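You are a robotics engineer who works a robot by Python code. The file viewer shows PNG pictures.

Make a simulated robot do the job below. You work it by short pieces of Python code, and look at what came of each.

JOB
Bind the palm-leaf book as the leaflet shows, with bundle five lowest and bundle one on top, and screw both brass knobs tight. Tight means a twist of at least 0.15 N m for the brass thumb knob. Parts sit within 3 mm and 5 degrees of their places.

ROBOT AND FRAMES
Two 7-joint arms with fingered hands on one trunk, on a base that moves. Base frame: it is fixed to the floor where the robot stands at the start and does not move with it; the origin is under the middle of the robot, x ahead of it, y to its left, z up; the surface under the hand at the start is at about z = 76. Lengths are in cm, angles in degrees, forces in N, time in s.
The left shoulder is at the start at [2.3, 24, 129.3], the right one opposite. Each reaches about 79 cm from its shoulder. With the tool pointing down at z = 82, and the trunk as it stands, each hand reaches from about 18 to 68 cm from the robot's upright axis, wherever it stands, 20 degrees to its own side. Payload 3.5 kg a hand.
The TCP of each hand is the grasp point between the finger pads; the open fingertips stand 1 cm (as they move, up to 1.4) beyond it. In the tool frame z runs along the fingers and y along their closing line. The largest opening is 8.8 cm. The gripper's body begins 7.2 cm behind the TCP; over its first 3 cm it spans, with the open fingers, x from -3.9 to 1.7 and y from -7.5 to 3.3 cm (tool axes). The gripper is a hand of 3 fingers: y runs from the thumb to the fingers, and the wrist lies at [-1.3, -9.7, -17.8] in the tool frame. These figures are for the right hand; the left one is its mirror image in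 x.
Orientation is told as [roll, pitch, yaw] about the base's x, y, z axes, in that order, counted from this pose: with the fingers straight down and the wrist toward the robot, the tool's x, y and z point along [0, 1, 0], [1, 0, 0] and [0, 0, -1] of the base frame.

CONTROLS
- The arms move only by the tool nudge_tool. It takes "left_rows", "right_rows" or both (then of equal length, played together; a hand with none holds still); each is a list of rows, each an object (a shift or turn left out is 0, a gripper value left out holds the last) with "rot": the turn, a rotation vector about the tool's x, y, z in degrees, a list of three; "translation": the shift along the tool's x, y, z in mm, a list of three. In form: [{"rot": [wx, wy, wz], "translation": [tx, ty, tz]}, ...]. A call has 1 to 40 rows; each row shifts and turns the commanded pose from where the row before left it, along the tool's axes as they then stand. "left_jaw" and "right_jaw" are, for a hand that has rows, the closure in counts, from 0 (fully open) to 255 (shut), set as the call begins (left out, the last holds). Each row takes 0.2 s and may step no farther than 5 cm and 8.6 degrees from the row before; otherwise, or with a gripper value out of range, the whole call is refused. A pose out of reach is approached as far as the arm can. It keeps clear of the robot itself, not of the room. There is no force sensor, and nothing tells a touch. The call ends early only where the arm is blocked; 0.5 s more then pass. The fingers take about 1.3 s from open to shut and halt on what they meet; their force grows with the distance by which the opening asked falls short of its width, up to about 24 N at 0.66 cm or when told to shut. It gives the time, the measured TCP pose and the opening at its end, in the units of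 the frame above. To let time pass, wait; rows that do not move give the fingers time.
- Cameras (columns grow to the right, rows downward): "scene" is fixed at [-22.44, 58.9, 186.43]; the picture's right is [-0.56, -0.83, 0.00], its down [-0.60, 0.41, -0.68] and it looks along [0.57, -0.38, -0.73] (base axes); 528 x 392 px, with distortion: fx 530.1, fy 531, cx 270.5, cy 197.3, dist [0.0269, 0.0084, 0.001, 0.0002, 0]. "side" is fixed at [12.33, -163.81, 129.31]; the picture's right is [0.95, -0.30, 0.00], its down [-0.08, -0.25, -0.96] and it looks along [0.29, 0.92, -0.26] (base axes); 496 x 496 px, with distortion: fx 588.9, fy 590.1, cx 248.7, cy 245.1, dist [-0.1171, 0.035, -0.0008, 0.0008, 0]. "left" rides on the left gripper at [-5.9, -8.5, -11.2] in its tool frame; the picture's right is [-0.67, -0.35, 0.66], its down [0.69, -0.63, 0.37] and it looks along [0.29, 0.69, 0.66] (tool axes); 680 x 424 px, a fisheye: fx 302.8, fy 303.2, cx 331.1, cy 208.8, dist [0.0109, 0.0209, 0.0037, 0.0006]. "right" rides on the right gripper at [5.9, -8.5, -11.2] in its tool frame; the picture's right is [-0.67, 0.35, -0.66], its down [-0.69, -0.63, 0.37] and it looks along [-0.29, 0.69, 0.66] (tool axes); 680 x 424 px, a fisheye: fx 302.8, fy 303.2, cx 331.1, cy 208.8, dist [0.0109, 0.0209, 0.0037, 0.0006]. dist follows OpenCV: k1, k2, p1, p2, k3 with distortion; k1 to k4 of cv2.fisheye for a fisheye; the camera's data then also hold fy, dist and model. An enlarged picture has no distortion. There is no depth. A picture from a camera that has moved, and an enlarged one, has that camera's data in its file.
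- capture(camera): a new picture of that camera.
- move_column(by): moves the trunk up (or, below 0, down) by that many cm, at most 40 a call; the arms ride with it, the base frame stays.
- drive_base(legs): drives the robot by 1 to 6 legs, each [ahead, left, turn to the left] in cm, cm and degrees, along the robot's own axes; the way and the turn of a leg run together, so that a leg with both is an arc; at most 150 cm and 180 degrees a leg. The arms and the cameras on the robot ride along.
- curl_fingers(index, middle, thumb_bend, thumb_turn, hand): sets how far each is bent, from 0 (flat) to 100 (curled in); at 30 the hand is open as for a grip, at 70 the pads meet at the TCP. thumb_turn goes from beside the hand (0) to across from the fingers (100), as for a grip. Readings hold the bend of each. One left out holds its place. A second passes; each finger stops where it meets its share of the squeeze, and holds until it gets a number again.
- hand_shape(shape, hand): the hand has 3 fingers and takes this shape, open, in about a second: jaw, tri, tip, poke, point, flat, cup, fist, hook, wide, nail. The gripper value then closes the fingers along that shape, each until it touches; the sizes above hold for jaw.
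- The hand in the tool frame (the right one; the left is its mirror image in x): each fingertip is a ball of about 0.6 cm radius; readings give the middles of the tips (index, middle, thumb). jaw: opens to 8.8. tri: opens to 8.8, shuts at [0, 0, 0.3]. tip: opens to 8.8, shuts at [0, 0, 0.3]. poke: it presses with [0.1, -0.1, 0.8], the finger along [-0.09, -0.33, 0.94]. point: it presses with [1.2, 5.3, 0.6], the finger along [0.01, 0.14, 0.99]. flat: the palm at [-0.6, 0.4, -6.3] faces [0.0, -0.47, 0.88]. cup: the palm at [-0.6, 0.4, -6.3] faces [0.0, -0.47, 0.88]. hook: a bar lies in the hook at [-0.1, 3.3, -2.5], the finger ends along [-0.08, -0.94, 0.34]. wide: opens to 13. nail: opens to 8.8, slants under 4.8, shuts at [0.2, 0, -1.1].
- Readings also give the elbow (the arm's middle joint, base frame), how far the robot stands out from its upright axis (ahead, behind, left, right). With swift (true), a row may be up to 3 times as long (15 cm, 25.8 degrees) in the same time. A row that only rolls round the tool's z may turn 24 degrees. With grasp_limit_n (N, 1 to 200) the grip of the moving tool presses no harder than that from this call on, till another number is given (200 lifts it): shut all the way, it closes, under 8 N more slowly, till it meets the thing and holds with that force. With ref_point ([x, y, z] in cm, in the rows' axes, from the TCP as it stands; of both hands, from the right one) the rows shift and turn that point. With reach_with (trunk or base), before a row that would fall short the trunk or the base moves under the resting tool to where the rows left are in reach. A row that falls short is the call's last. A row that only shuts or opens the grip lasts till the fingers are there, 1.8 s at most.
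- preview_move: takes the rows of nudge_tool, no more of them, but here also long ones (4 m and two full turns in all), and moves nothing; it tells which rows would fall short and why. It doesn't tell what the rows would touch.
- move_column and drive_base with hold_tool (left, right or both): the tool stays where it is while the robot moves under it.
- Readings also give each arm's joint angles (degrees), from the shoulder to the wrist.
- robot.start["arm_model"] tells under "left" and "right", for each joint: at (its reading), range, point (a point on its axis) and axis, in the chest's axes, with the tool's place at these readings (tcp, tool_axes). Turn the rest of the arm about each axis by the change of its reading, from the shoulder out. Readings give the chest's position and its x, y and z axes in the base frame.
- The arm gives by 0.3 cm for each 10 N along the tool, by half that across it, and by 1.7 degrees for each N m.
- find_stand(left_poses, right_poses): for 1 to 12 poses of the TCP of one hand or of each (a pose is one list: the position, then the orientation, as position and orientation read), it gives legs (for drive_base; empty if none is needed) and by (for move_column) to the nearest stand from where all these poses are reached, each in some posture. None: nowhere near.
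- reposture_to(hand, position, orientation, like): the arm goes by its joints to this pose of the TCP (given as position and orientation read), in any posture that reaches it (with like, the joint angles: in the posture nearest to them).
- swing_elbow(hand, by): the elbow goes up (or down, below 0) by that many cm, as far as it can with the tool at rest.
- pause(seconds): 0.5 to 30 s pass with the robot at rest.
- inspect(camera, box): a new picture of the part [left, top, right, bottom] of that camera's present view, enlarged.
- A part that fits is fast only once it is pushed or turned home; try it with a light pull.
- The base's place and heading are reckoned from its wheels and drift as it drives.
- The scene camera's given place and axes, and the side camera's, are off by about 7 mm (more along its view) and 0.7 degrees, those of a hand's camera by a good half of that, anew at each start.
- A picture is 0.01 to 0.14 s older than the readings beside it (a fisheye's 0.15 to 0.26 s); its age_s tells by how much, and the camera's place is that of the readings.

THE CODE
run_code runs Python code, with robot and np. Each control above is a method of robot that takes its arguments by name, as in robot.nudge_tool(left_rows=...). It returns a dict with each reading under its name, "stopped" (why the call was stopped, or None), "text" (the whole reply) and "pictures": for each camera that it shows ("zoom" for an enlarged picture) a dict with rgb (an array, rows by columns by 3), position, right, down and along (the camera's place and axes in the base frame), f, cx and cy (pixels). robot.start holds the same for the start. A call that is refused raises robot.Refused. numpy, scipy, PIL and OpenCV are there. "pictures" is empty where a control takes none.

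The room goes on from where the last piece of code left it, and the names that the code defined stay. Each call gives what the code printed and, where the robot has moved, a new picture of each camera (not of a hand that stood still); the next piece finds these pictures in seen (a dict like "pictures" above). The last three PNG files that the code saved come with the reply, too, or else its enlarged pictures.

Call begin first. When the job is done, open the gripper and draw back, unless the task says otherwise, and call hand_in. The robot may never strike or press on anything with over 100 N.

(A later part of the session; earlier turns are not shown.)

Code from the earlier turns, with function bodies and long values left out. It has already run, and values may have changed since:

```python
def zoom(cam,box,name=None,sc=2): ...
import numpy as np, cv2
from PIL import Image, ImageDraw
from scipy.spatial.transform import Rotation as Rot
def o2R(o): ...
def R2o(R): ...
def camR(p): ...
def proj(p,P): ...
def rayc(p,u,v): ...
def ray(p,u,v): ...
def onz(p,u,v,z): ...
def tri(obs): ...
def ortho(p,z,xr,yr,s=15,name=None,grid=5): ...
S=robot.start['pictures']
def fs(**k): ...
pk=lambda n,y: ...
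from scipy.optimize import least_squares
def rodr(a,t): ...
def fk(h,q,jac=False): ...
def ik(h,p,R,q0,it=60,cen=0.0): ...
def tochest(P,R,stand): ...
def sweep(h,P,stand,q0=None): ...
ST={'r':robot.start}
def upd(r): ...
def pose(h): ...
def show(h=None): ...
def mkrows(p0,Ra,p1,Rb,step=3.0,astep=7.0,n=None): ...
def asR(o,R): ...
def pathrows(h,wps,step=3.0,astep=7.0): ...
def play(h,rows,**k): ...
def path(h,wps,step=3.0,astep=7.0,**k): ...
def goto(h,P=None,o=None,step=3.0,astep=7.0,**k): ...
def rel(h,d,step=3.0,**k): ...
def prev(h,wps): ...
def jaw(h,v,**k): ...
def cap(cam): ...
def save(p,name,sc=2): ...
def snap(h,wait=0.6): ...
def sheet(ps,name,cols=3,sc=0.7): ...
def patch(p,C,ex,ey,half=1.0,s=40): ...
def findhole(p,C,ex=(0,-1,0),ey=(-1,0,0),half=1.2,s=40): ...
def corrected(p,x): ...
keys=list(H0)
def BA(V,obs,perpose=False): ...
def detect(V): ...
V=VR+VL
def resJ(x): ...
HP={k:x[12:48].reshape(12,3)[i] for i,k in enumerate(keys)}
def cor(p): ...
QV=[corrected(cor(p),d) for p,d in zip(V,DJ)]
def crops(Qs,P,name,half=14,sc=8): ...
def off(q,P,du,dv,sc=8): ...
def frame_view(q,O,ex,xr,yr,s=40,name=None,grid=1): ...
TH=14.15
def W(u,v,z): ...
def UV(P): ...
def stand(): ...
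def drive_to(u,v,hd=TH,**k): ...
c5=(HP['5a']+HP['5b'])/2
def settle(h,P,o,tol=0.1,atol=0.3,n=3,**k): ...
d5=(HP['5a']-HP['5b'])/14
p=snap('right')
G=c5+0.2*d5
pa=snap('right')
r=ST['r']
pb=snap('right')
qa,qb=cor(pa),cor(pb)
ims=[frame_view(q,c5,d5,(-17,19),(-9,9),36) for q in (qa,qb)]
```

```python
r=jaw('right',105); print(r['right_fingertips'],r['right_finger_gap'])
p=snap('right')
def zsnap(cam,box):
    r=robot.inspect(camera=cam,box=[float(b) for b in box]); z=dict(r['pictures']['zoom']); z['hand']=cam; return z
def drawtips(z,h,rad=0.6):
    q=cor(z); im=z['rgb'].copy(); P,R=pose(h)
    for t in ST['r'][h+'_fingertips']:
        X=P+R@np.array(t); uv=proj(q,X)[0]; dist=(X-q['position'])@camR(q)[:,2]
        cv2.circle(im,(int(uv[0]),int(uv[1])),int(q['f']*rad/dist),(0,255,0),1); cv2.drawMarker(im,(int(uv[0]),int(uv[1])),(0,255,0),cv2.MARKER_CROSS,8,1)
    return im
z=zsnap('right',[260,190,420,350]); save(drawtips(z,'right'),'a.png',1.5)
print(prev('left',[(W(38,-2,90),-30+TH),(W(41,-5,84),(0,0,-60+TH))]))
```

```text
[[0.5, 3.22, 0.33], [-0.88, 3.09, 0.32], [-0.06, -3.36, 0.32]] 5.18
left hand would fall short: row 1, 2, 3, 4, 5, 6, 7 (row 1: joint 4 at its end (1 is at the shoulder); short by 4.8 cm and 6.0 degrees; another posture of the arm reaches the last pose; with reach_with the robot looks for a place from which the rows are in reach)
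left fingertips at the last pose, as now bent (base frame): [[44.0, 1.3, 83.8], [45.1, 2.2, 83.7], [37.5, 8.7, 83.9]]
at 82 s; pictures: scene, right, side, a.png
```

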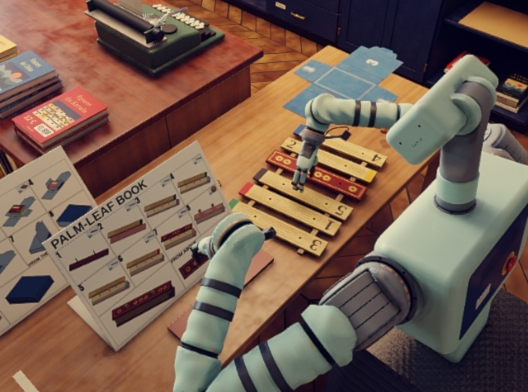

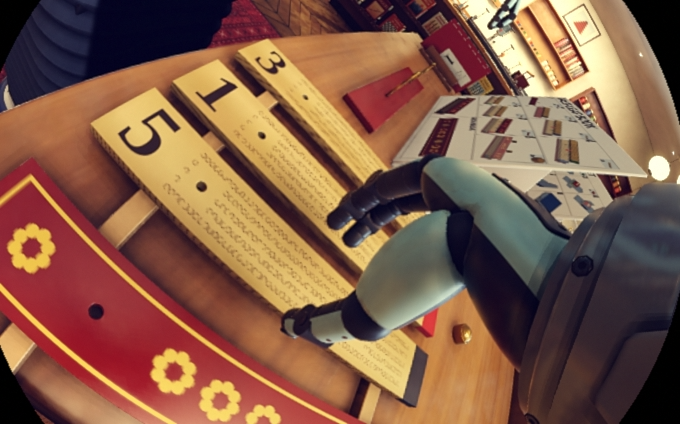

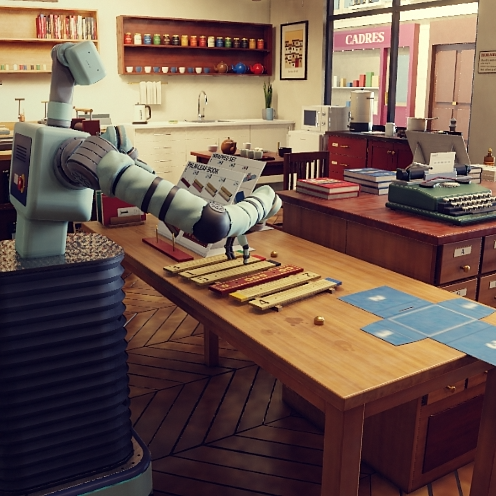

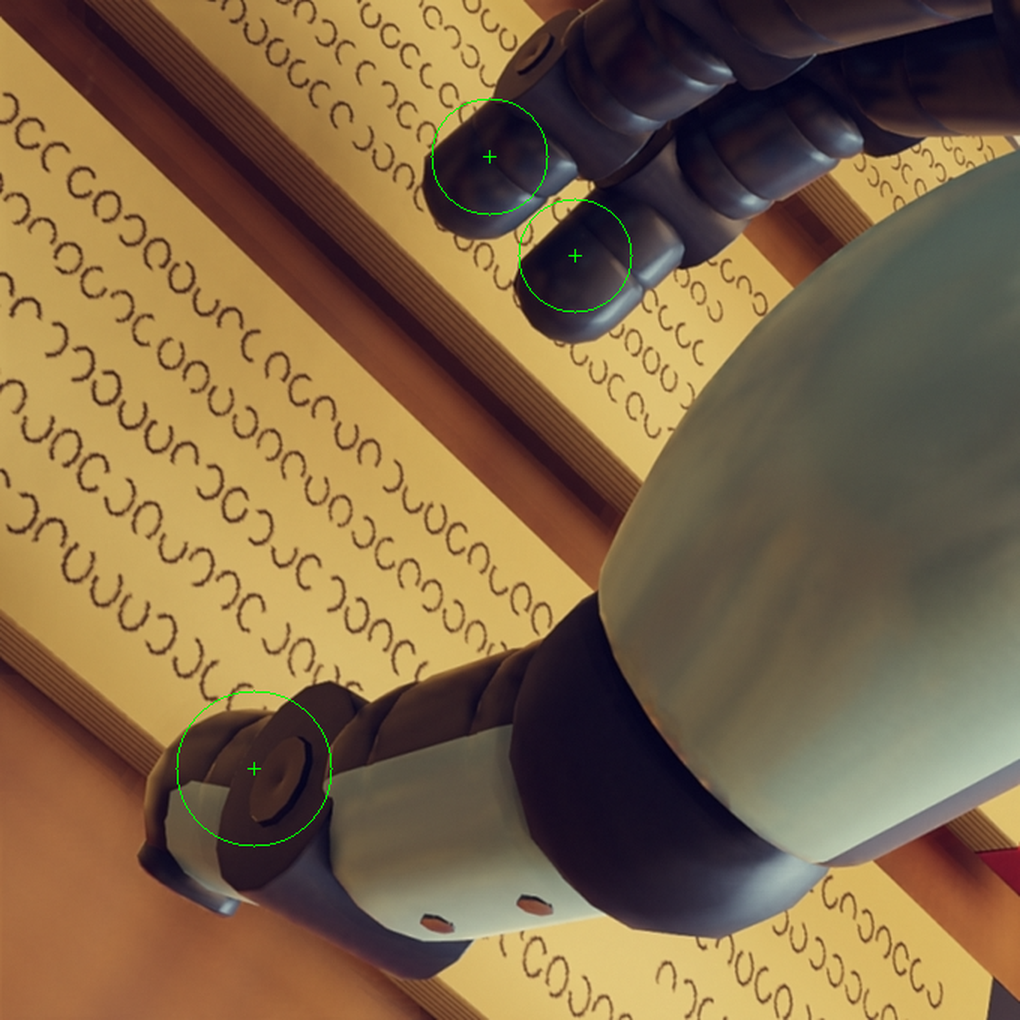

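```python
rel('right',(0,0,8))
goto('right',W(56,-14,99),TH)
print(prev('left',[(W(46,26,95),TH),(W(48,14,93),TH-55)]))
path('left',[(W(46,26,95),TH),(W(48,14,93),TH-55)]); show()
pl=snap('left'); P,R=pose('right'); uv=proj(cor(pl),P)[0]; print(uv)
```

```text
every row is in reach
left fingertips at the last pose, as now bent (base frame): [[46.5, 21.7, 92.8], [47.5, 22.7, 92.7], [39.3, 28.5, 92.9]]
left [43.18, 25.3, 92.85] [0.1, 0.2, -40.8] gap 8.77 q [33.8, 43.4, -6.6, 126.0, 103.8, -113.4, 32.7] elb [15.93, 43.64, 93.54]
right [57.73, -0.12, 99.16] [-0.1, -0.1, 14.3] gap 5.2 q [85.6, 53.0, -60.7, 116.1, 90.8, -109.4, 113.1] elb [47.58, -32.22, 113.81]
[267.52  -7.75]
at 90 s; pictures: scene, right, left, side
```

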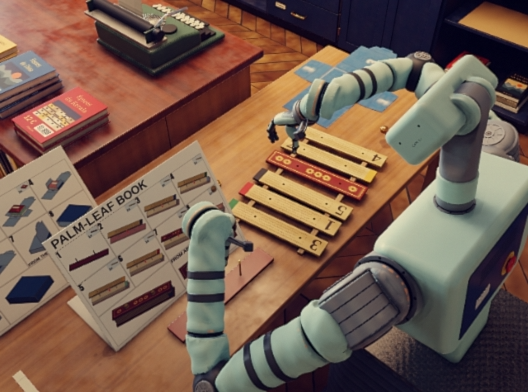

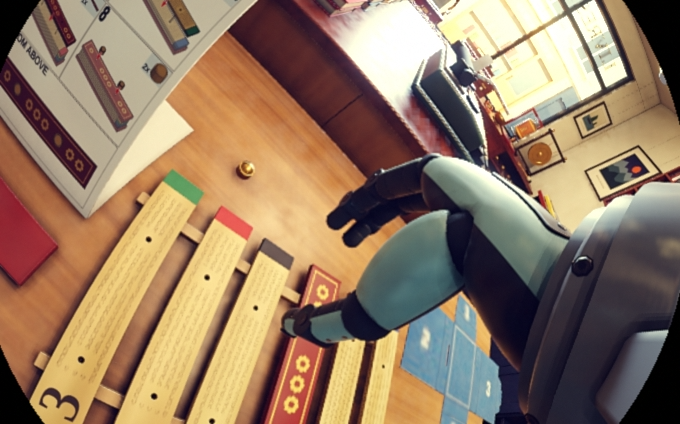

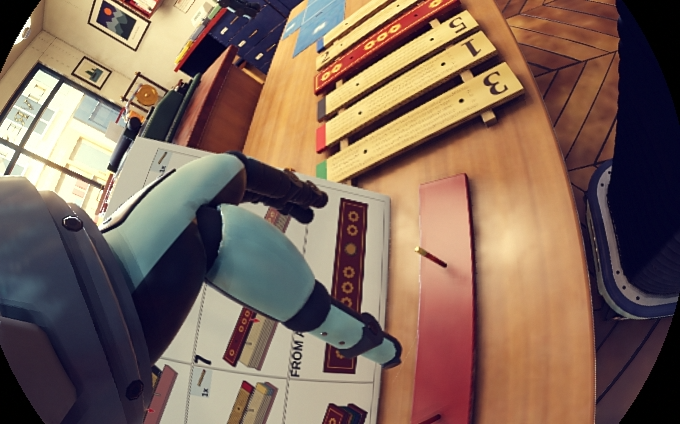

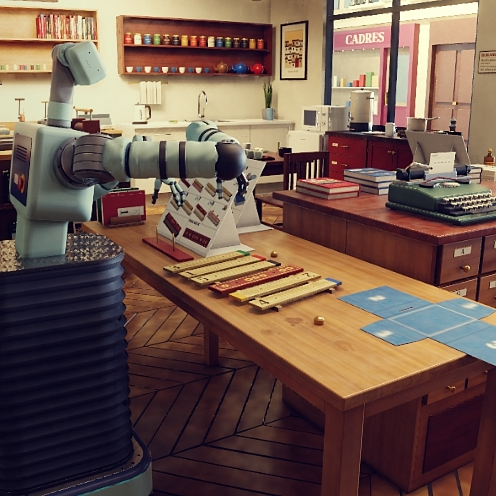

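```python
goto('left',W(46,10,88),TH-65)
goto('right',W(52,-8,89),TH+10)
pl=snap('left'); P,R=pose('right'); uv=proj(cor(pl),P)[0]; print(uv, ST['r']['right_fingertips'])
z=zsnap('left',[uv[0]-60,max(0,uv[1]-70),uv[0]+60,max(0,uv[1]-70)+120])
def profile(z,h,name,half=5,s=100):
    q=cor(z); P,R=pose(h); a=np.arange(-half,half,1/s); b=np.arange(-5,2.5,1/s); A,B=np.meshgrid(a,b)
    X=P+A.ravel()[:,None]*R[:,1]+B.ravel()[:,None]*R[:,2]; uv=proj(q,X).astype(np.float32)
    im=cv2.remap(q['rgb'],uv[:,0].reshape(A.shape),uv[:,1].reshape(A.shape),cv2.INTER_CUBIC)
    im=(255*(im/255.)**0.6).astype(np.uint8)
    for k in range(-5,3): cv2.line(im,(0,(k+5)*s),(im.shape[1],(k+5)*s),(0,255,255),1)
    for k in range(-half,half): cv2.line(im,((k+half)*s,0),((k+half)*s,im.shape[0]),(0,255,255),1)
    for t in ST['r'][h+'_fingertips']: cv2.circle(im,(int((t[1]+half)*s),int((t[2]+5)*s)),int(.6*s),(0,255,0),1)
    print(R.T@(q['position']-P)); Image.fromarray(im).save(name)
profile(z,'right','a.png')
```

```text
[269.63  90.71] [[0.5, 3.22, 0.33], [-0.88, 3.09, 0.32], [-0.06, -3.36, 0.32]]
[ 25.6  -10.95  -9.9 ]
at 93 s; pictures: scene, right, left, side, a.png
```

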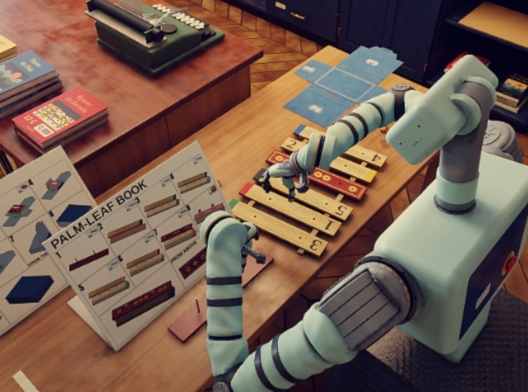

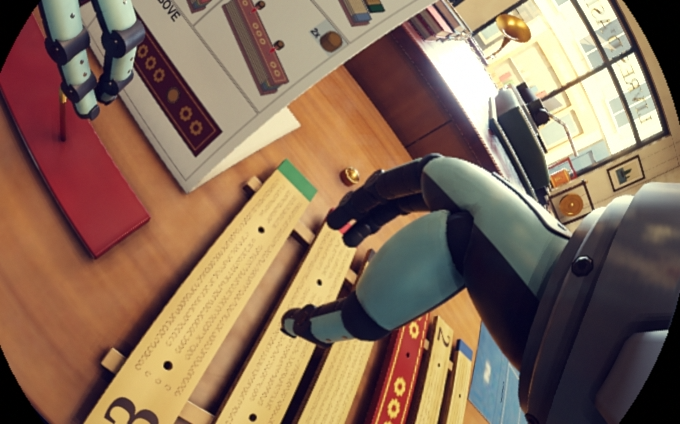

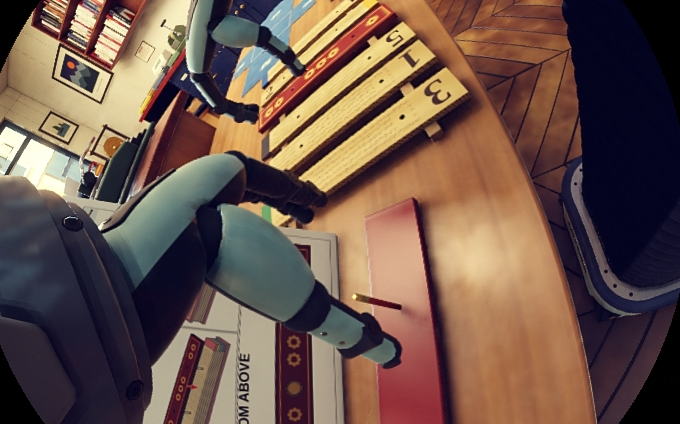

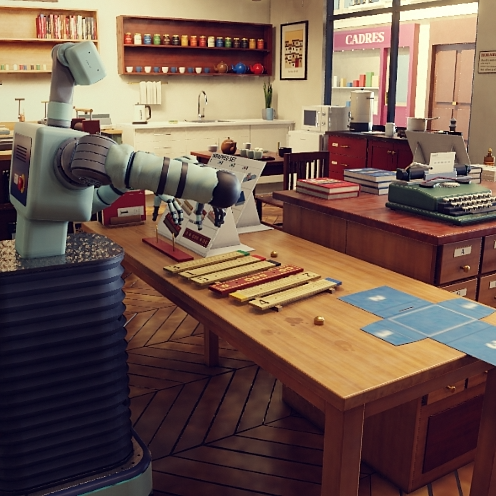

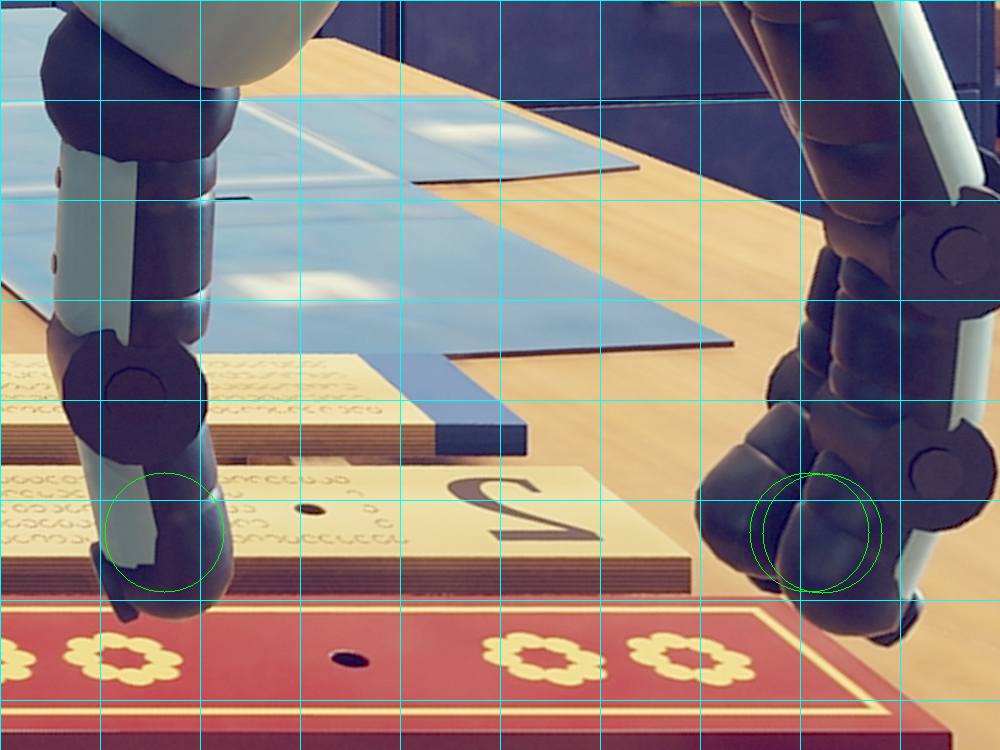

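```python
CT={}
for h in ('right','left'):
    A=np.array([p['Rt'].T@(q['position']-p['tcp']) for p,q in zip(V,QV) if p['hand']==h]).mean(0)
    Rm=Rot.from_matrix(np.array([p['Rt'].T@camR(q) for p,q in zip(V,QV) if p['hand']==h])).mean().as_matrix()
    CT[h]=(A,Rm)
lib4=r'''
def withpose(p,pos,R):
    q=dict(p); q['position']=np.array(pos,float); q['right'],q['down'],q['along']=R.T; return q
def intool(p): return withpose(p,*CT[p['hand']])
def fused(p):
    h=p['hand']; q=cor(p); A,Rm=CT[h]
    pos=0.45*q['position']+0.55*(p['tcp']+p['Rt']@A)
    R=Rot.from_matrix(np.array([camR(q),p['Rt']@Rm])).mean([0.6,0.4]).as_matrix()
    return withpose(p,pos,R)
def tool_of(q):
    A,Rm=CT[q['hand']]; R=camR(q)@Rm.T; return q['position']-R@A,R
def inframe(q,O,R): return withpose(q,R.T@(q['position']-O),R.T@camR(q))
HM=np.zeros((424,680),np.uint8)
cv2.fillPoly(HM,[np.array([(680,170),(600,190),(565,222),(520,175),(440,145),(375,163),(320,205),(318,232),(345,255),(350,285),(275,305),(268,345),(290,378),(395,345),(470,300),(520,380),(520,424),(680,424)])],1)
SS=30; GX=np.arange(-15,17,1/SS); GY=np.arange(-3,3,1/SS); GA,GB=np.meshgrid(GX,GY); GP=np.stack([GA.ravel(),GB.ravel(),0*GA.ravel()],1)
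def slatview(q,O,R,hm=True):
    uv=proj(q,O+GP@R.T).astype(np.float32); mu,mv=uv[:,0].reshape(GA.shape),uv[:,1].reshape(GA.shape)
    im=cv2.remap(q['rgb'],mu,mv,cv2.INTER_CUBIC)
    M=HM if q['hand']=='right' else HM[:,::-1]
    M=(1-M) if hm else np.ones_like(M)
    ok=cv2.remap(np.ascontiguousarray(M),mu,mv,cv2.INTER_NEAREST,borderValue=0)
    return im,ok
def hp(im):
    g=np.log(im[:,:,:2].astype(np.float32).sum(2)+30); return cv2.GaussianBlur(g,(0,0),1.0)-cv2.GaussianBlur(g,(0,0),7)
def matchp(A,B,cy,cx,r,sr):
    t=A[cy-r:cy+r+1,cx-r:cx+r+1]; y0,x0=cy-r-sr,cx-r-sr
    Bp=cv2.copyMakeBorder(B,sr,sr,sr,sr,cv2.BORDER_CONSTANT); w=Bp[cy-r:cy+r+1+2*sr,cx-r:cx+r+1+2*sr]
    m=cv2.matchTemplate(w,t,cv2.TM_CCOEFF_NORMED); _,mx,_,(j,i)=cv2.minMaxLoc(m)
    if i in(0,2*sr) or j in(0,2*sr): return None
    dx=0.5*(m[i,j-1]-m[i,j+1])/(m[i,j-1]-2*m[i,j]+m[i,j+1]-1e-9); dy=0.5*(m[i-1,j]-m[i+1,j])/(m[i-1,j]-2*m[i,j]+m[i+1,j]-1e-9)
    return j-sr+dx,i-sr+dy,mx
def track(q,tpl,O,R,srs=(30,10,4),verbose=False):
    T,Tok=tpl; A=hp(T); r=21
    gx=cv2.Sobel(A,cv2.CV_32F,1,0); gy=cv2.Sobel(A,cv2.CV_32F,0,1)
    for sr in srs:
        im,ok=slatview(q,O,R); B=hp(im); X=[];U=[]
        for b in (-1.5,-0.75,0,0.75,1.5):
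            for a in np.arange(-13,15.1,1.0):
                cx=int(round((a+15)*SS)); cy=int(round((b+3)*SS)); sl=(slice(cy-r,cy+r+1),slice(cx-r,cx+r+1))
                if Tok[sl].min()==0 or ok[sl].min()==0: continue
                S=np.array([[(gx[sl]**2).mean(),(gx[sl]*gy[sl]).mean()],[(gx[sl]*gy[sl]).mean(),(gy[sl]**2).mean()]]); e=np.linalg.eigvalsh(S)
                if e[0]<1e-3 or e[0]<0.12*e[1]: continue
                m=matchp(A,B,cy,cx,r,sr)
                if m is None or m[2]<0.65: continue
                x=np.array([GX[cx],GY[cy],0]); X.append(x); U.append(proj(q,O+R@(x+[m[0]/SS,m[1]/SS,0]))[0])
        if len(X)<8: return None
        X=np.array(X);U=np.array(U)
        f=lambda d:np.r_[(proj(q,O+d[:3]+X@(R@Rot.from_rotvec(np.radians(d[3:])).as_matrix()).T)-U).ravel(),d*0.01]
        d=np.zeros(6)
        for fs_ in ((3,1,0.3) if sr>5 else (0.3,)):
            s=least_squares(f,d,loss='cauchy',f_scale=fs_); d=s.x
        O=O+d[:3]; R=R@Rot.from_rotvec(np.radians(d[3:])).as_matrix()
    e=np.linalg.norm(s.fun[:-6].reshape(-1,2),axis=1)
    return O,R,(len(X),int((e<0.5).sum()),round(float(np.median(e)),3),int((X[e<0.5,0]>2).sum()))
def flatR(yaw): return Rot.from_euler('z',yaw,degrees=True).as_matrix()
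def from_holes(q,O,R,half=1.5):
    """level slat: pose from both holes, depth from their 14 cm spacing"""
    for it in range(3):
        fa=findhole(q,O+7*R[:,0],R[:,0],R[:,1],half); fb=findhole(q,O-7*R[:,0],R[:,0],R[:,1],half)
        if fa is None or fb is None: return None
        a,b=fa[1],fb[1]; k=14/np.linalg.norm(a-b); c=q['position']; a=c+(a-c)*k; b=c+(b-c)*k
        O=(a+b)/2; R=flatR(np.degrees(np.arctan2(*(a-b)[1::-1]))); half=0.8
    return O,R
RS=np.array([[-1,0,0],[0,1,0],[0,0,-1.]]).T
def sdesc(O,R,R_nom=RS): return 'O %s  tilt(about long, across, up) %s'%(O,np.degrees(Rot.from_matrix(R_nom.T@R).as_rotvec()))
'''
open('lib4.py','w').write(lib4); exec(lib4)
qa=fused(pa); O,R=from_holes(qa,c5,flatR(24)); print(O,np.degrees(np.arctan2(R[1,0],R[0,0])))
TP={'5':slatview(qa,O,R)}
qb=fused(pb); O2,R2=from_holes(qb,c5+[-0.55,0.6,0],flatR(24)); print(O2,np.degrees(np.arctan2(R2[1,0],R2[0,0])))
t=track(qb,TP['5'],O2+[0.2,0.2,0],flatR(24)); print(t[0],Rot.from_matrix(t[1]).as_euler('xyz',degrees=True),t[2])
Pt,Rt=tool_of(qa); print(sdesc(Rt.T@(O-Pt),Rt.T@R))
sheet([TP['5'][0]*TP['5'][1][:,:,None],slatview(qb,t[0],t[1])[0]],'a.png',1,1.4)
```

```text
[57.81 -8.09 78.02] 23.61887594234678
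[57.15 -7.18 78.  ] 22.796052110044595
[57.15 -7.19 78.01] [ 0.31  0.09 22.8 ] (66, 66, 0.054, 8)
O [ 0.11 -0.32 -0.12]  tilt(about long, across, up) [-0.14  0.1  -0.2 ]
at 93 s; pictures: a.png
```

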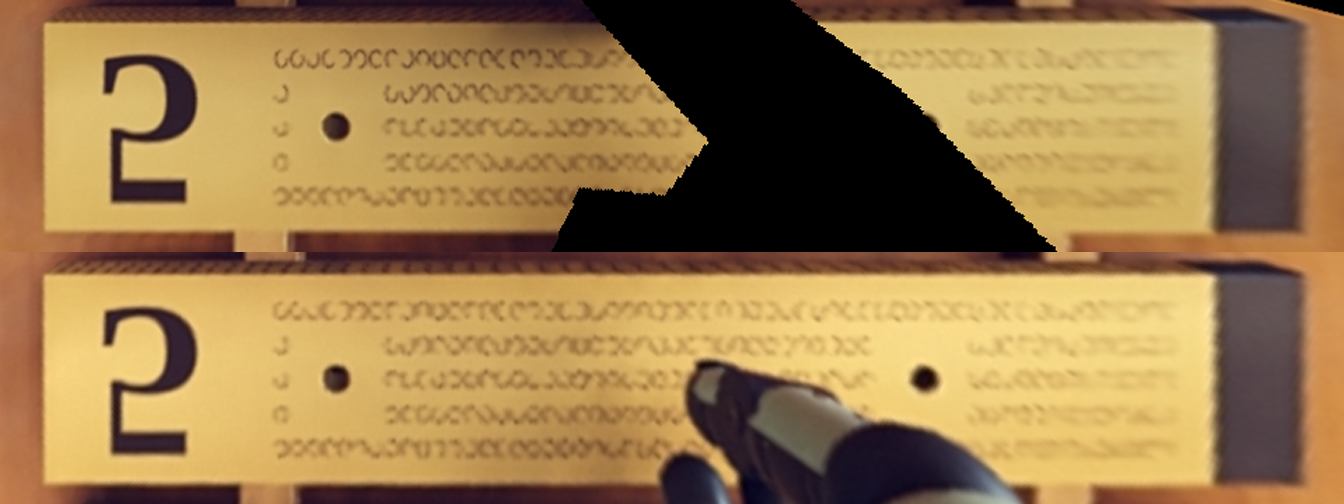

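```python
O5,R5=O2.copy(),R2.copy(); O5[2]=77.96; y5=np.degrees(np.arctan2(R5[1,0],R5[0,0]))
r=jaw('right',88); print(r['right_finger_gap'],r['right_fingertips'])
G=O5+0.6*R5[:,0]-0.3*R5[:,1]; G[2]=77.7
goto('right',G+[0,0,8],y5+90); goto('right',G+[0,0,2.2],y5+90); settle('right',G+[0,0,2.2],y5+90)
def slat_in_tool(n,O,R,p=None):
    p=p or snap('right'); q=fused(p); t=track(q,TP[n],O,R); Pt,Rt=tool_of(q)
    print('slat',n,sdesc(Rt.T@(t[0]-Pt),Rt.T@t[1]),t[2],'| world',t[0],Rot.from_matrix(t[1]).as_euler('xyz',degrees=True),'tips',ST['r']['right_fingertips'])
    return t[0],t[1],p
O5,R5,p=slat_in_tool('5',O5,R5)
```

```text
5.92 [[0.49, 3.54, 0.23], [-0.96, 3.51, 0.26], [0.0, -3.66, 0.26]]
slat 5 O [0.62 0.28 1.84]  tilt(about long, across, up) [ 0.4   0.19 -0.12] (67, 67, 0.05, 9) | world [57.23 -7.19 78.03] [ 0.29  0.08 22.76] tips [[0.49, 3.54, 0.23], [-0.96, 3.51, 0.26], [0.0, -3.66, 0.26]]
at 98 s; pictures: scene, right, side
```

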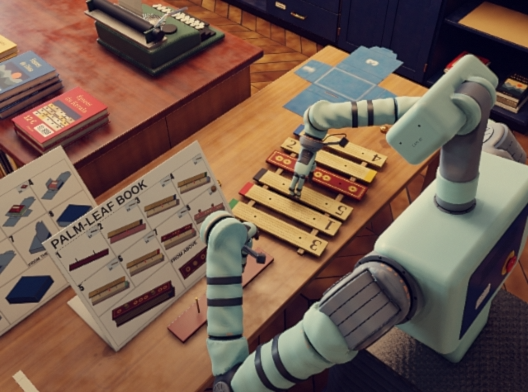

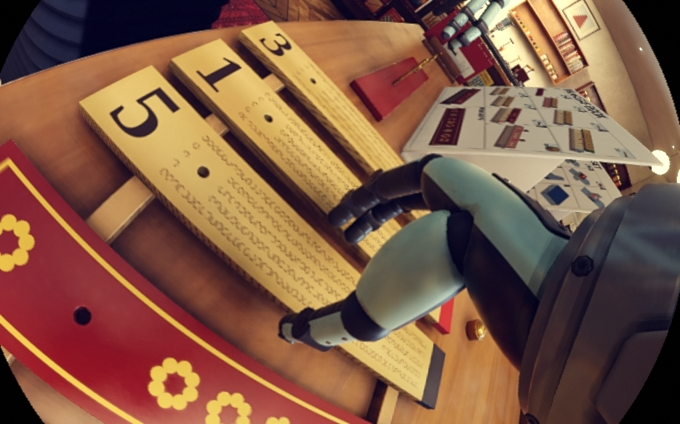

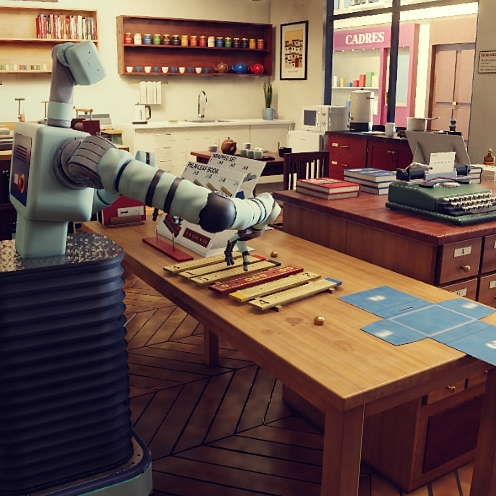

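```python
def nud(h,t=(0,0,0),w=(0,0,0),n=1,**k):
    return play(h,[{'translation':[float(x)*10/n for x in t],'rot':[float(x)/n for x in w]}]*n,**k)
nud('right',(0,0.15,0)); nud('right',(0,0,1.4),n=3)
O5,R5,p=slat_in_tool('5',O5,R5)
nud('right',(0,-0.7,0),n=3); nud('right',(0,0,0.7),n=2)
O5,R5,p=slat_in_tool('5',O5-0.5*R5[:,1],R5)
r=jaw('right',255,grasp_limit_n=5); print(r['right_finger_gap'],r['time_s'])
O5,R5,p=slat_in_tool('5',O5,R5); print(ST['r']['right_finger_gap'])
```

```text
slat 5 O [0.61 0.17 0.52]  tilt(about long, across, up) [ 0.35  0.18 -0.11] (70, 70, 0.039, 12) | world [57.18 -7.26 77.97] [ 0.3   0.02 22.82] tips [[0.49, 3.54, 0.23], [-0.96, 3.51, 0.26], [0.0, -3.66, 0.26]]
slat 5 O [ 0.63  0.34 -0.18]  tilt(about long, across, up) [ 0.35  0.19 -0.55] (68, 68, 0.048, 12) | world [57.4  -7.72 77.91] [ 0.24  0.03 22.39] tips [[0.49, 3.54, 0.23], [-0.96, 3.51, 0.26], [0.0, -3.66, 0.26]]
4.83 104.0
slat 5 O [ 0.59 -0.3  -0.19]  tilt(about long, across, up) [ 0.54  0.18 -0.05] (71, 71, 0.039, 15) | world [57.69 -8.3  77.92] [ 0.42  0.02 22.89] tips [[0.53, 2.65, 0.3], [-0.99, 2.82, 0.32], [-0.03, -3.19, 0.35]]
4.83
at 105 s; pictures: scene, right, side
```

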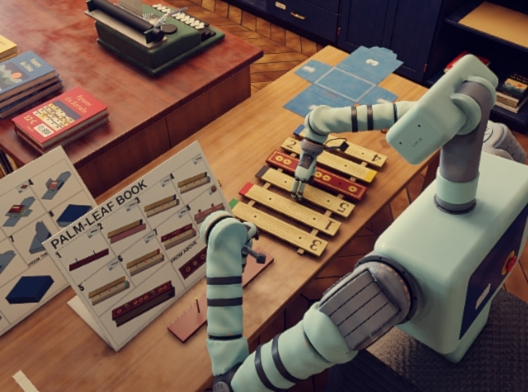

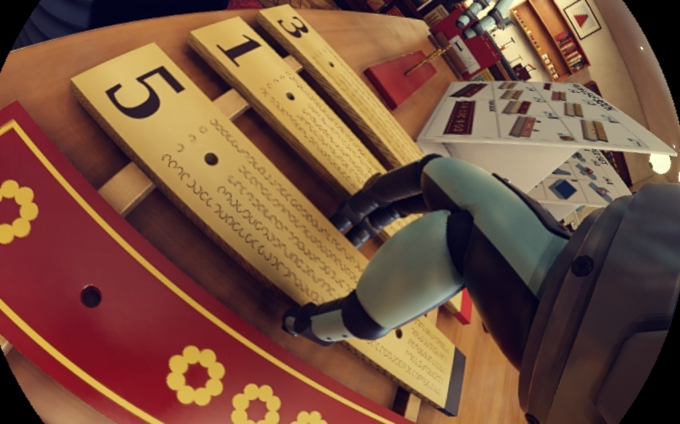

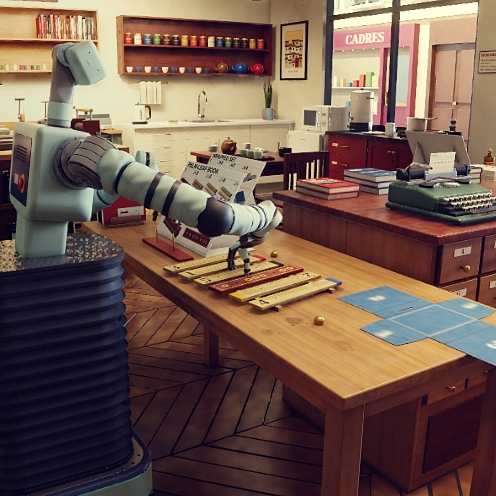

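```python
for i in range(2):
    nud('right',(0,0,-0.3),n=1)
    O5,R5,p=slat_in_tool('5',O5+[0,0,0.2],R5); print(ST['r']['right_finger_gap'],ST['r']['right_bend'])
upd(robot.pause(seconds=2))
O5,R5,p=slat_in_tool('5',O5,R5); print(ST['r']['right_finger_gap'],ST['r']['right_bend'])
```

```text
slat 5 O [ 0.58 -0.3  -0.19]  tilt(about long, across, up) [ 0.83  1.18 -0.02] (71, 71, 0.038, 15) | world [57.68 -8.36 78.2 ] [ 0.74  1.03 22.9 ] tips [[0.53, 2.65, 0.3], [-0.99, 2.82, 0.32], [-0.03, -3.19, 0.35]]
4.83 [51.0, 51.0, 46.0, 100.0]
slat 5 O [ 0.57 -0.3  -0.21]  tilt(about long, across, up) [ 0.84  2.68 -0.03] (70, 70, 0.039, 14) | world [57.81 -8.34 78.59] [ 0.73  2.55 22.85] tips [[0.53, 2.65, 0.3], [-0.99, 2.82, 0.32], [-0.03, -3.19, 0.35]]
4.83 [51.0, 50.0, 46.0, 100.0]
slat 5 O [ 0.57 -0.3  -0.21]  tilt(about long, across, up) [ 0.84  2.74 -0.03] (70, 69, 0.039, 13) | world [57.81 -8.34 78.59] [ 0.73  2.61 22.85] tips [[0.53, 2.65, 0.3], [-0.99, 2.82, 0.32], [-0.03, -3.19, 0.35]]
4.83 [51.0, 50.0, 46.0, 100.0]
at 109 s; pictures: scene, right, side
```

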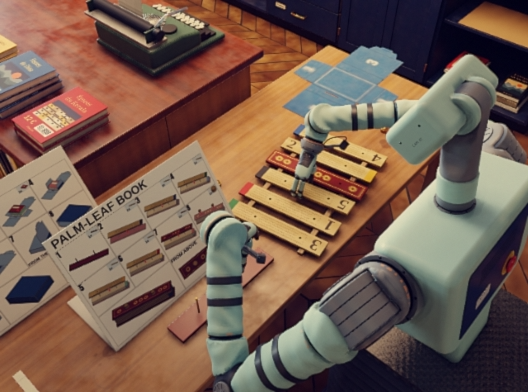

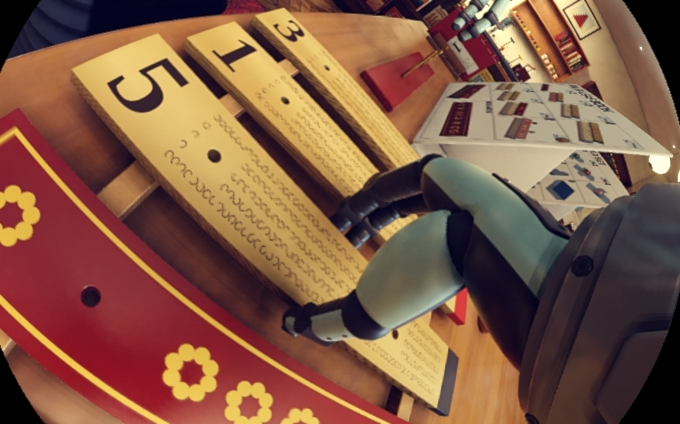

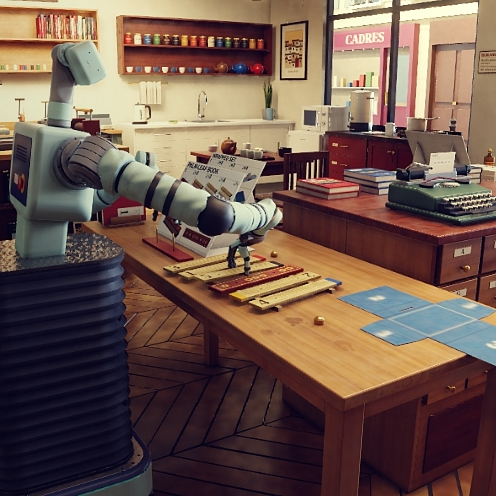

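```python
for i in range(2):
    nud('right',(0,0,-0.3),n=1)
    O5,R5,p=slat_in_tool('5',O5+[0,0,0.3],R5); print(ST['r']['right_finger_gap'],ST['r']['right_bend'])
```

```text
slat 5 O [ 0.57 -0.3  -0.21]  tilt(about long, across, up) [ 0.83  2.75 -0.03] (70, 70, 0.037, 14) | world [57.73 -8.35 78.87] [ 0.74  2.63 22.97] tips [[0.53, 2.65, 0.3], [-0.99, 2.82, 0.32], [-0.03, -3.19, 0.35]]
4.83 [51.0, 50.0, 46.0, 100.0]
slat 5 O [ 0.57 -0.3  -0.21]  tilt(about long, across, up) [ 0.83  2.76 -0.03] (70, 69, 0.041, 13) | world [57.71 -8.23 79.15] [ 0.73  2.64 22.87] tips [[0.53, 2.65, 0.3], [-0.99, 2.82, 0.32], [-0.03, -3.19, 0.35]]
4.83 [51.0, 50.0, 46.0, 100.0]
at 112 s; pictures: scene, right, side
```

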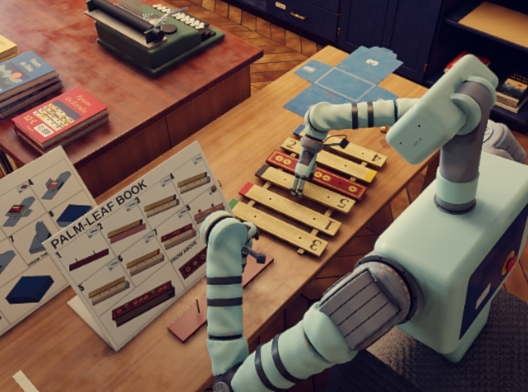

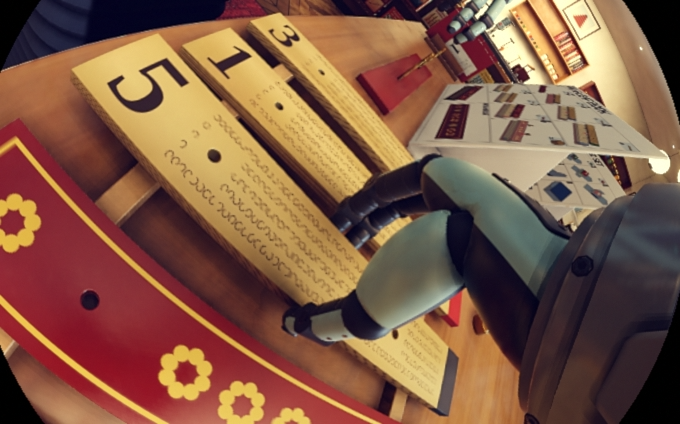

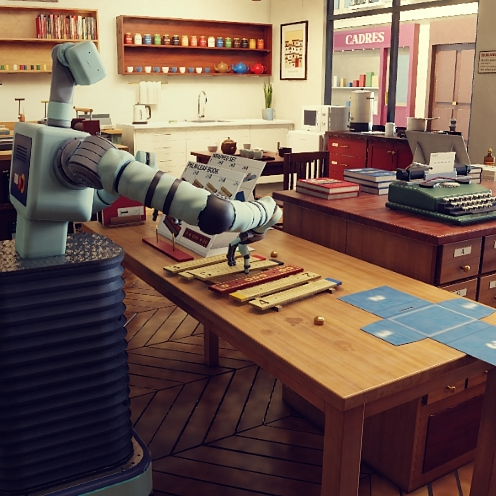

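```python
nud('right',(0,0,1.25),n=4)
O5,R5,p=slat_in_tool('5',O5-[0,0,1.2],flatR(22.9))
jaw('right',90)
nud('right',(-0.3,0,0.05))
O5,R5,p=slat_in_tool('5',O5,R5)
r=jaw('right',255,grasp_limit_n=5)
O5,R5,p=slat_in_tool('5',O5,R5)
for i in range(2):
    nud('right',(0,0,-0.4),n=2)
    O5,R5,p=slat_in_tool('5',O5+[0,0,0.4],R5); print(ST['r']['right_finger_gap'],ST['r']['right_bend'])
```

```text
slat 5 O [ 0.59 -0.3  -0.19]  tilt(about long, across, up) [ 0.7   0.18 -0.03] (71, 71, 0.037, 15) | world [57.78 -8.31 78.05] [ 0.57  0.03 22.88] tips [[0.53, 2.65, 0.3], [-0.99, 2.82, 0.32], [-0.03, -3.19, 0.35]]
slat 5 O [ 0.8  -0.4  -0.27]  tilt(about long, across, up) [0.37 0.19 0.29] (71, 71, 0.044, 15) | world [57.8  -8.26 78.06] [ 0.28  0.08 23.2 ] tips [[0.46, 3.41, 0.26], [-1.03, 3.4, 0.29], [0.05, -3.55, 0.34]]
slat 5 O [ 0.82 -0.29 -0.29]  tilt(about long, across, up) [0.6  0.18 0.1 ] (70, 70, 0.043, 14) | world [57.74 -8.16 78.07] [ 0.5   0.06 23.02] tips [[0.51, 2.69, 0.31], [-1.05, 2.74, 0.37], [0.0, -3.26, 0.31]]
slat 5 O [ 0.81 -0.29 -0.29]  tilt(about long, across, up) [ 0.85  1.63 -0.19] (70, 70, 0.04, 14) | world [57.58 -8.17 78.35] [ 0.77  1.5  22.74] tips [[0.51, 2.69, 0.31], [-1.05, 2.74, 0.37], [0.0, -3.26, 0.31]]
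4.69 [51.0, 50.0, 46.0, 100.0]
slat 5 O [ 0.77 -0.27 -0.3 ]  tilt(about long, across, up) [-0.22  0.83  0.8 ] (69, 69, 0.045, 13) | world [57.68 -8.1  78.8 ] [-0.31  0.74 23.7 ] tips [[0.51, 2.69, 0.31], [-1.05, 2.74, 0.37], [-0.19, -3.07, 0.2]]
4.51 [51.0, 50.0, 49.0, 100.0]
at 120 s; pictures: scene, right, side
```

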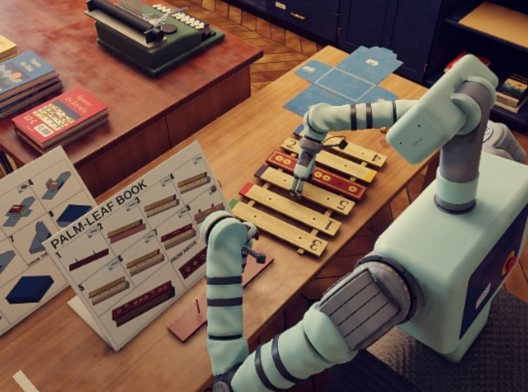

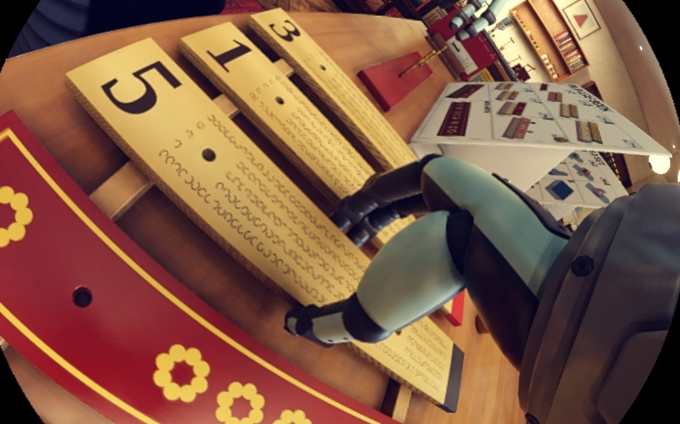

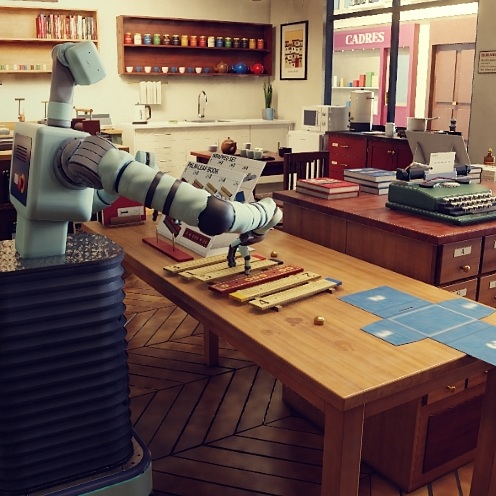

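```python
z=zsnap('right',[260,200,400,360]); 
P,R=pose('right')
uv=proj(S['side'],P)[0]; z2=zsnap('side',[uv[0]-41,uv[1]-50,uv[0]+41,uv[1]+32])
pl=snap('left',0); uv=proj(cor(pl),P)[0]; z3=zsnap('left',[uv[0]-50,uv[1]-50,uv[0]+50,uv[1]+50])
gam=lambda z,g=0.6:(255*(z['rgb']/255.)**g).astype(np.uint8)
save(gam(z),'a.png',1.5); save(gam(z2),'b.png',2); save(gam(z3),'c.png',1.5)
```

```text
at 120 s; pictures: a.png, b.png, c.png
```

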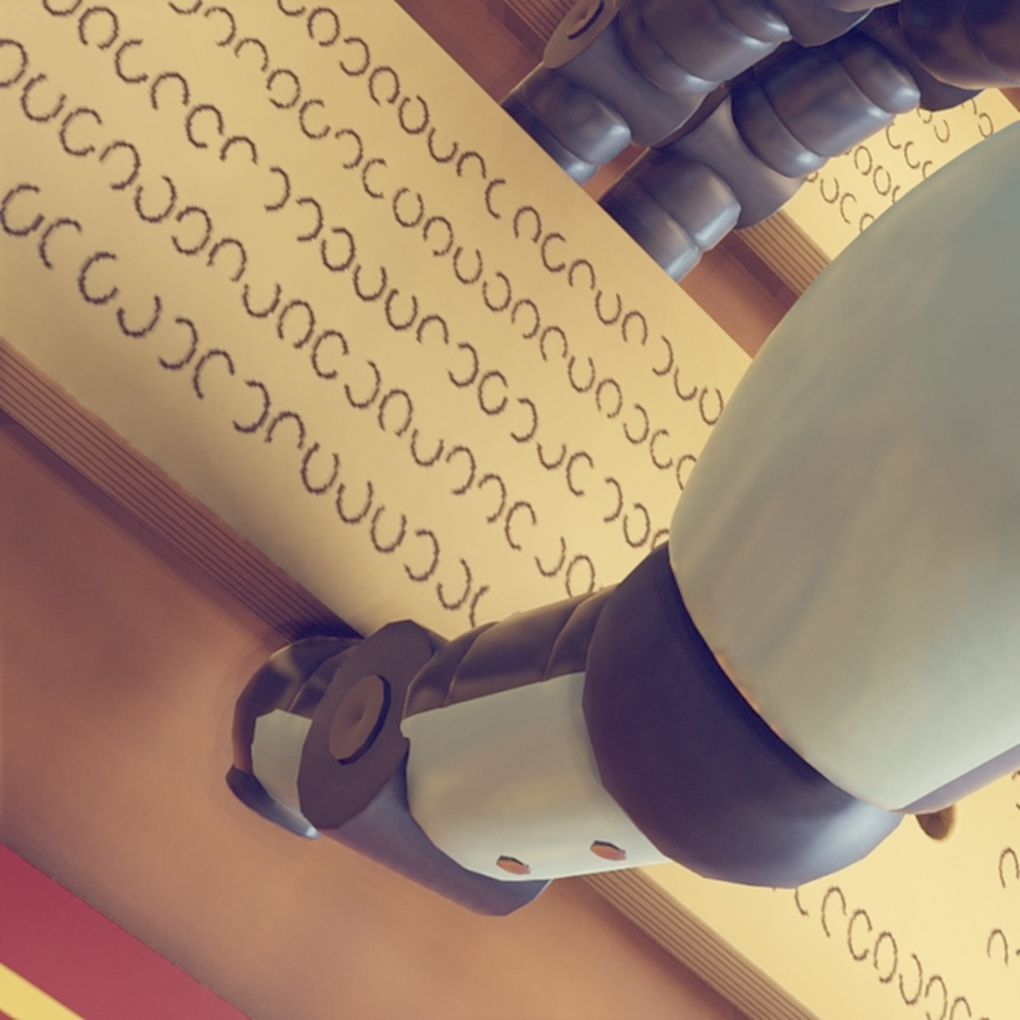

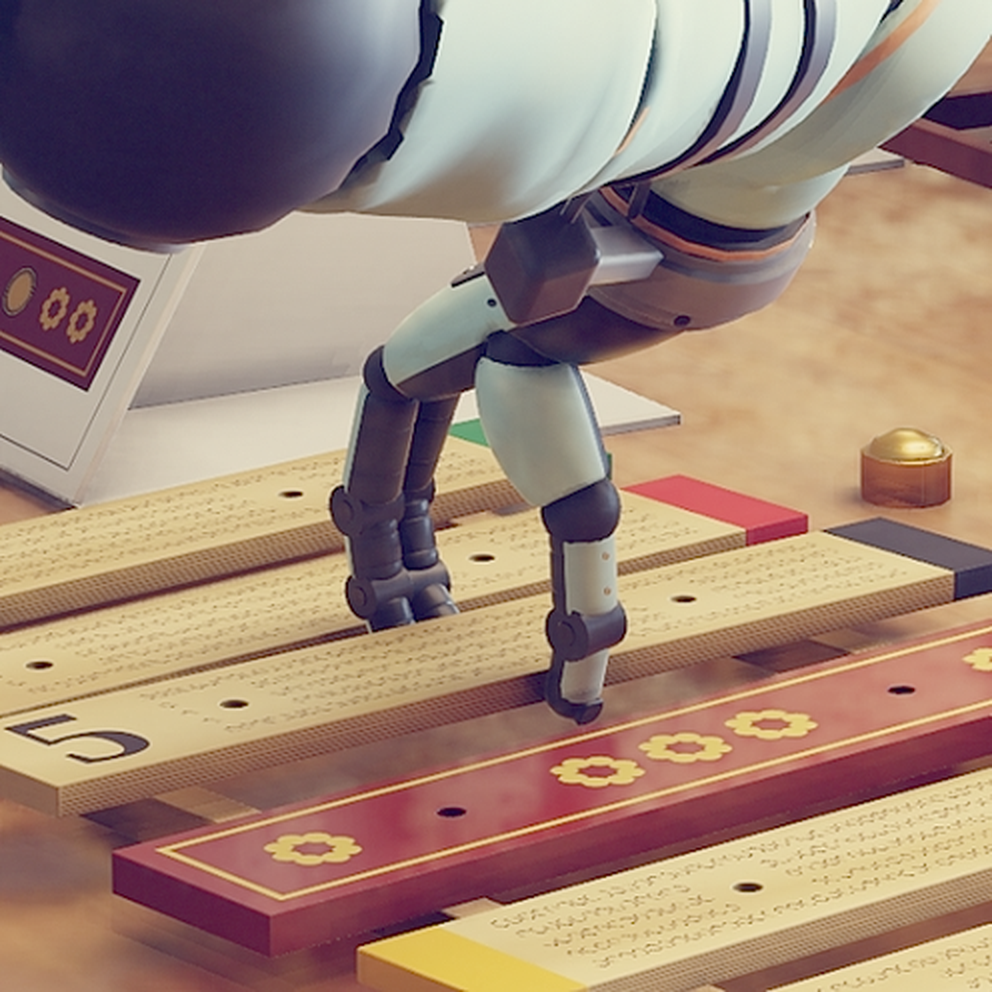

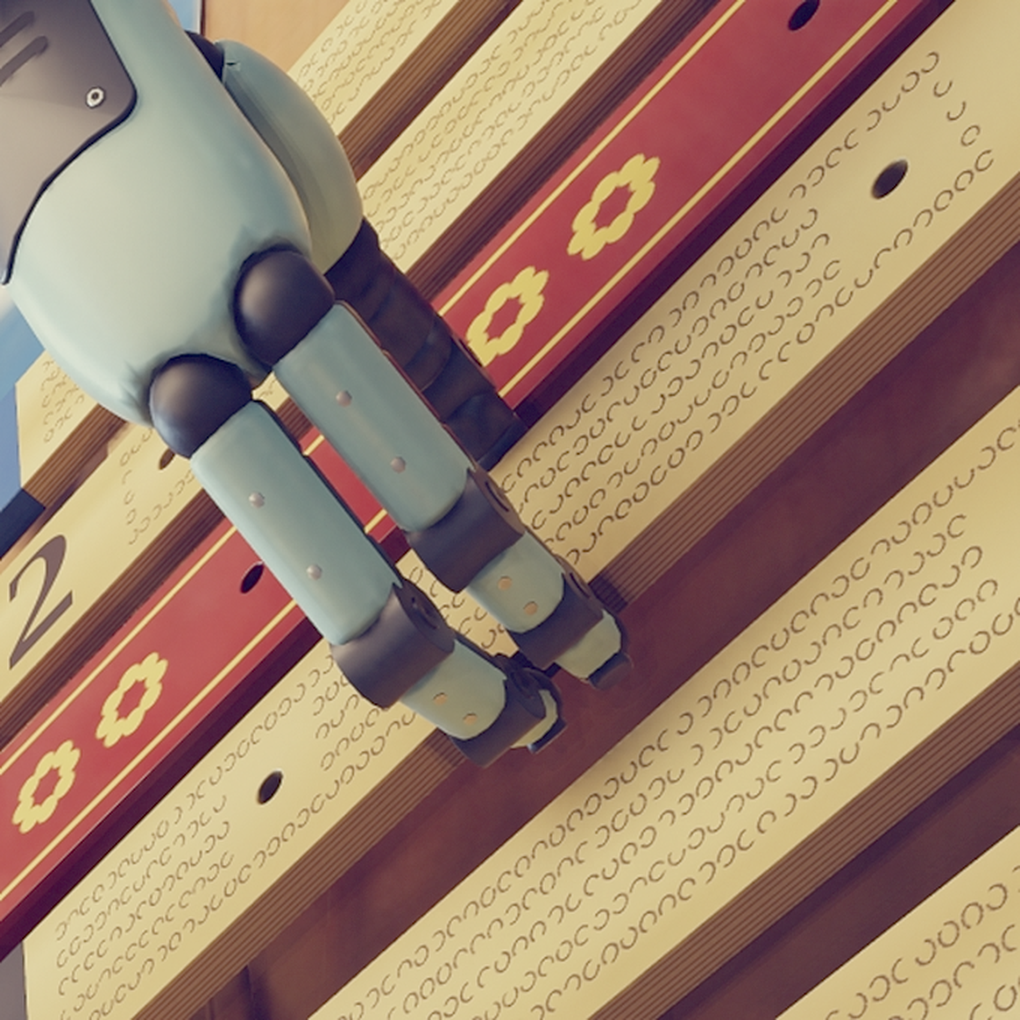

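```python
def held(n,p=None,quiet=False):
    p=p or snap('right'); t=track(intool(p),TP[n],*HELD[n])
    if t is None: print('LOST'); return p
    HELD[n]=(t[0],t[1]); q=fused(p); Pt,Rt=tool_of(q)
    if not quiet: print('held',n,sdesc(t[0],t[1],NOM[n]),t[2],'| world',Pt+Rt@t[0],Rot.from_matrix(Rt@t[1]).as_euler('xyz',degrees=True),'gap',ST['r']['right_finger_gap'],ST['r']['right_bend'])
    return p
NOM={n:RS for n in '5431c'}; NOM['2']=RS
HELD={'5':(np.array([0.77,-0.27,-0.3]),RS.copy())}
upd(robot.pause(seconds=3)); held('5')
nud('right',(0,0,-0.5),n=2); held('5')
play('right',[{'translation':[10,0,0]},{'translation':[-10,0,0]},{'translation':[0,4,0]},{'translation':[0,-4,0]},{'rot':[0,0,2]},{'rot':[0,0,-2]},{'translation':[0,0,-5]},{'translation':[0,0,5]}]); p=held('5')
```

```text
held 5 O [ 0.83 -0.3  -0.22]  tilt(about long, across, up) [ 0.39 -2.25 -0.79] (71, 70, 0.053, 14) | world [57.64 -8.16 78.71] [ 0.32 -2.35 22.1 ] gap 4.66 [51.0, 51.0, 47.0, 100.0]
held 5 O [ 0.81 -0.3  -0.19]  tilt(about long, across, up) [ 0.5  -2.73  0.81] (70, 70, 0.048, 14) | world [57.8  -8.17 78.99] [ 0.42 -2.85 23.71] gap 4.77 [50.0, 51.0, 46.0, 100.0]
held 5 O [ 0.84 -0.28 -0.23]  tilt(about long, across, up) [-0.37 -2.8   0.36] (71, 71, 0.052, 15) | world [57.68 -8.3  79.41] [-0.42 -2.68 23.08] gap 4.5 [50.0, 51.0, 49.0, 100.0]
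at 128 s; pictures: scene, right, side
```

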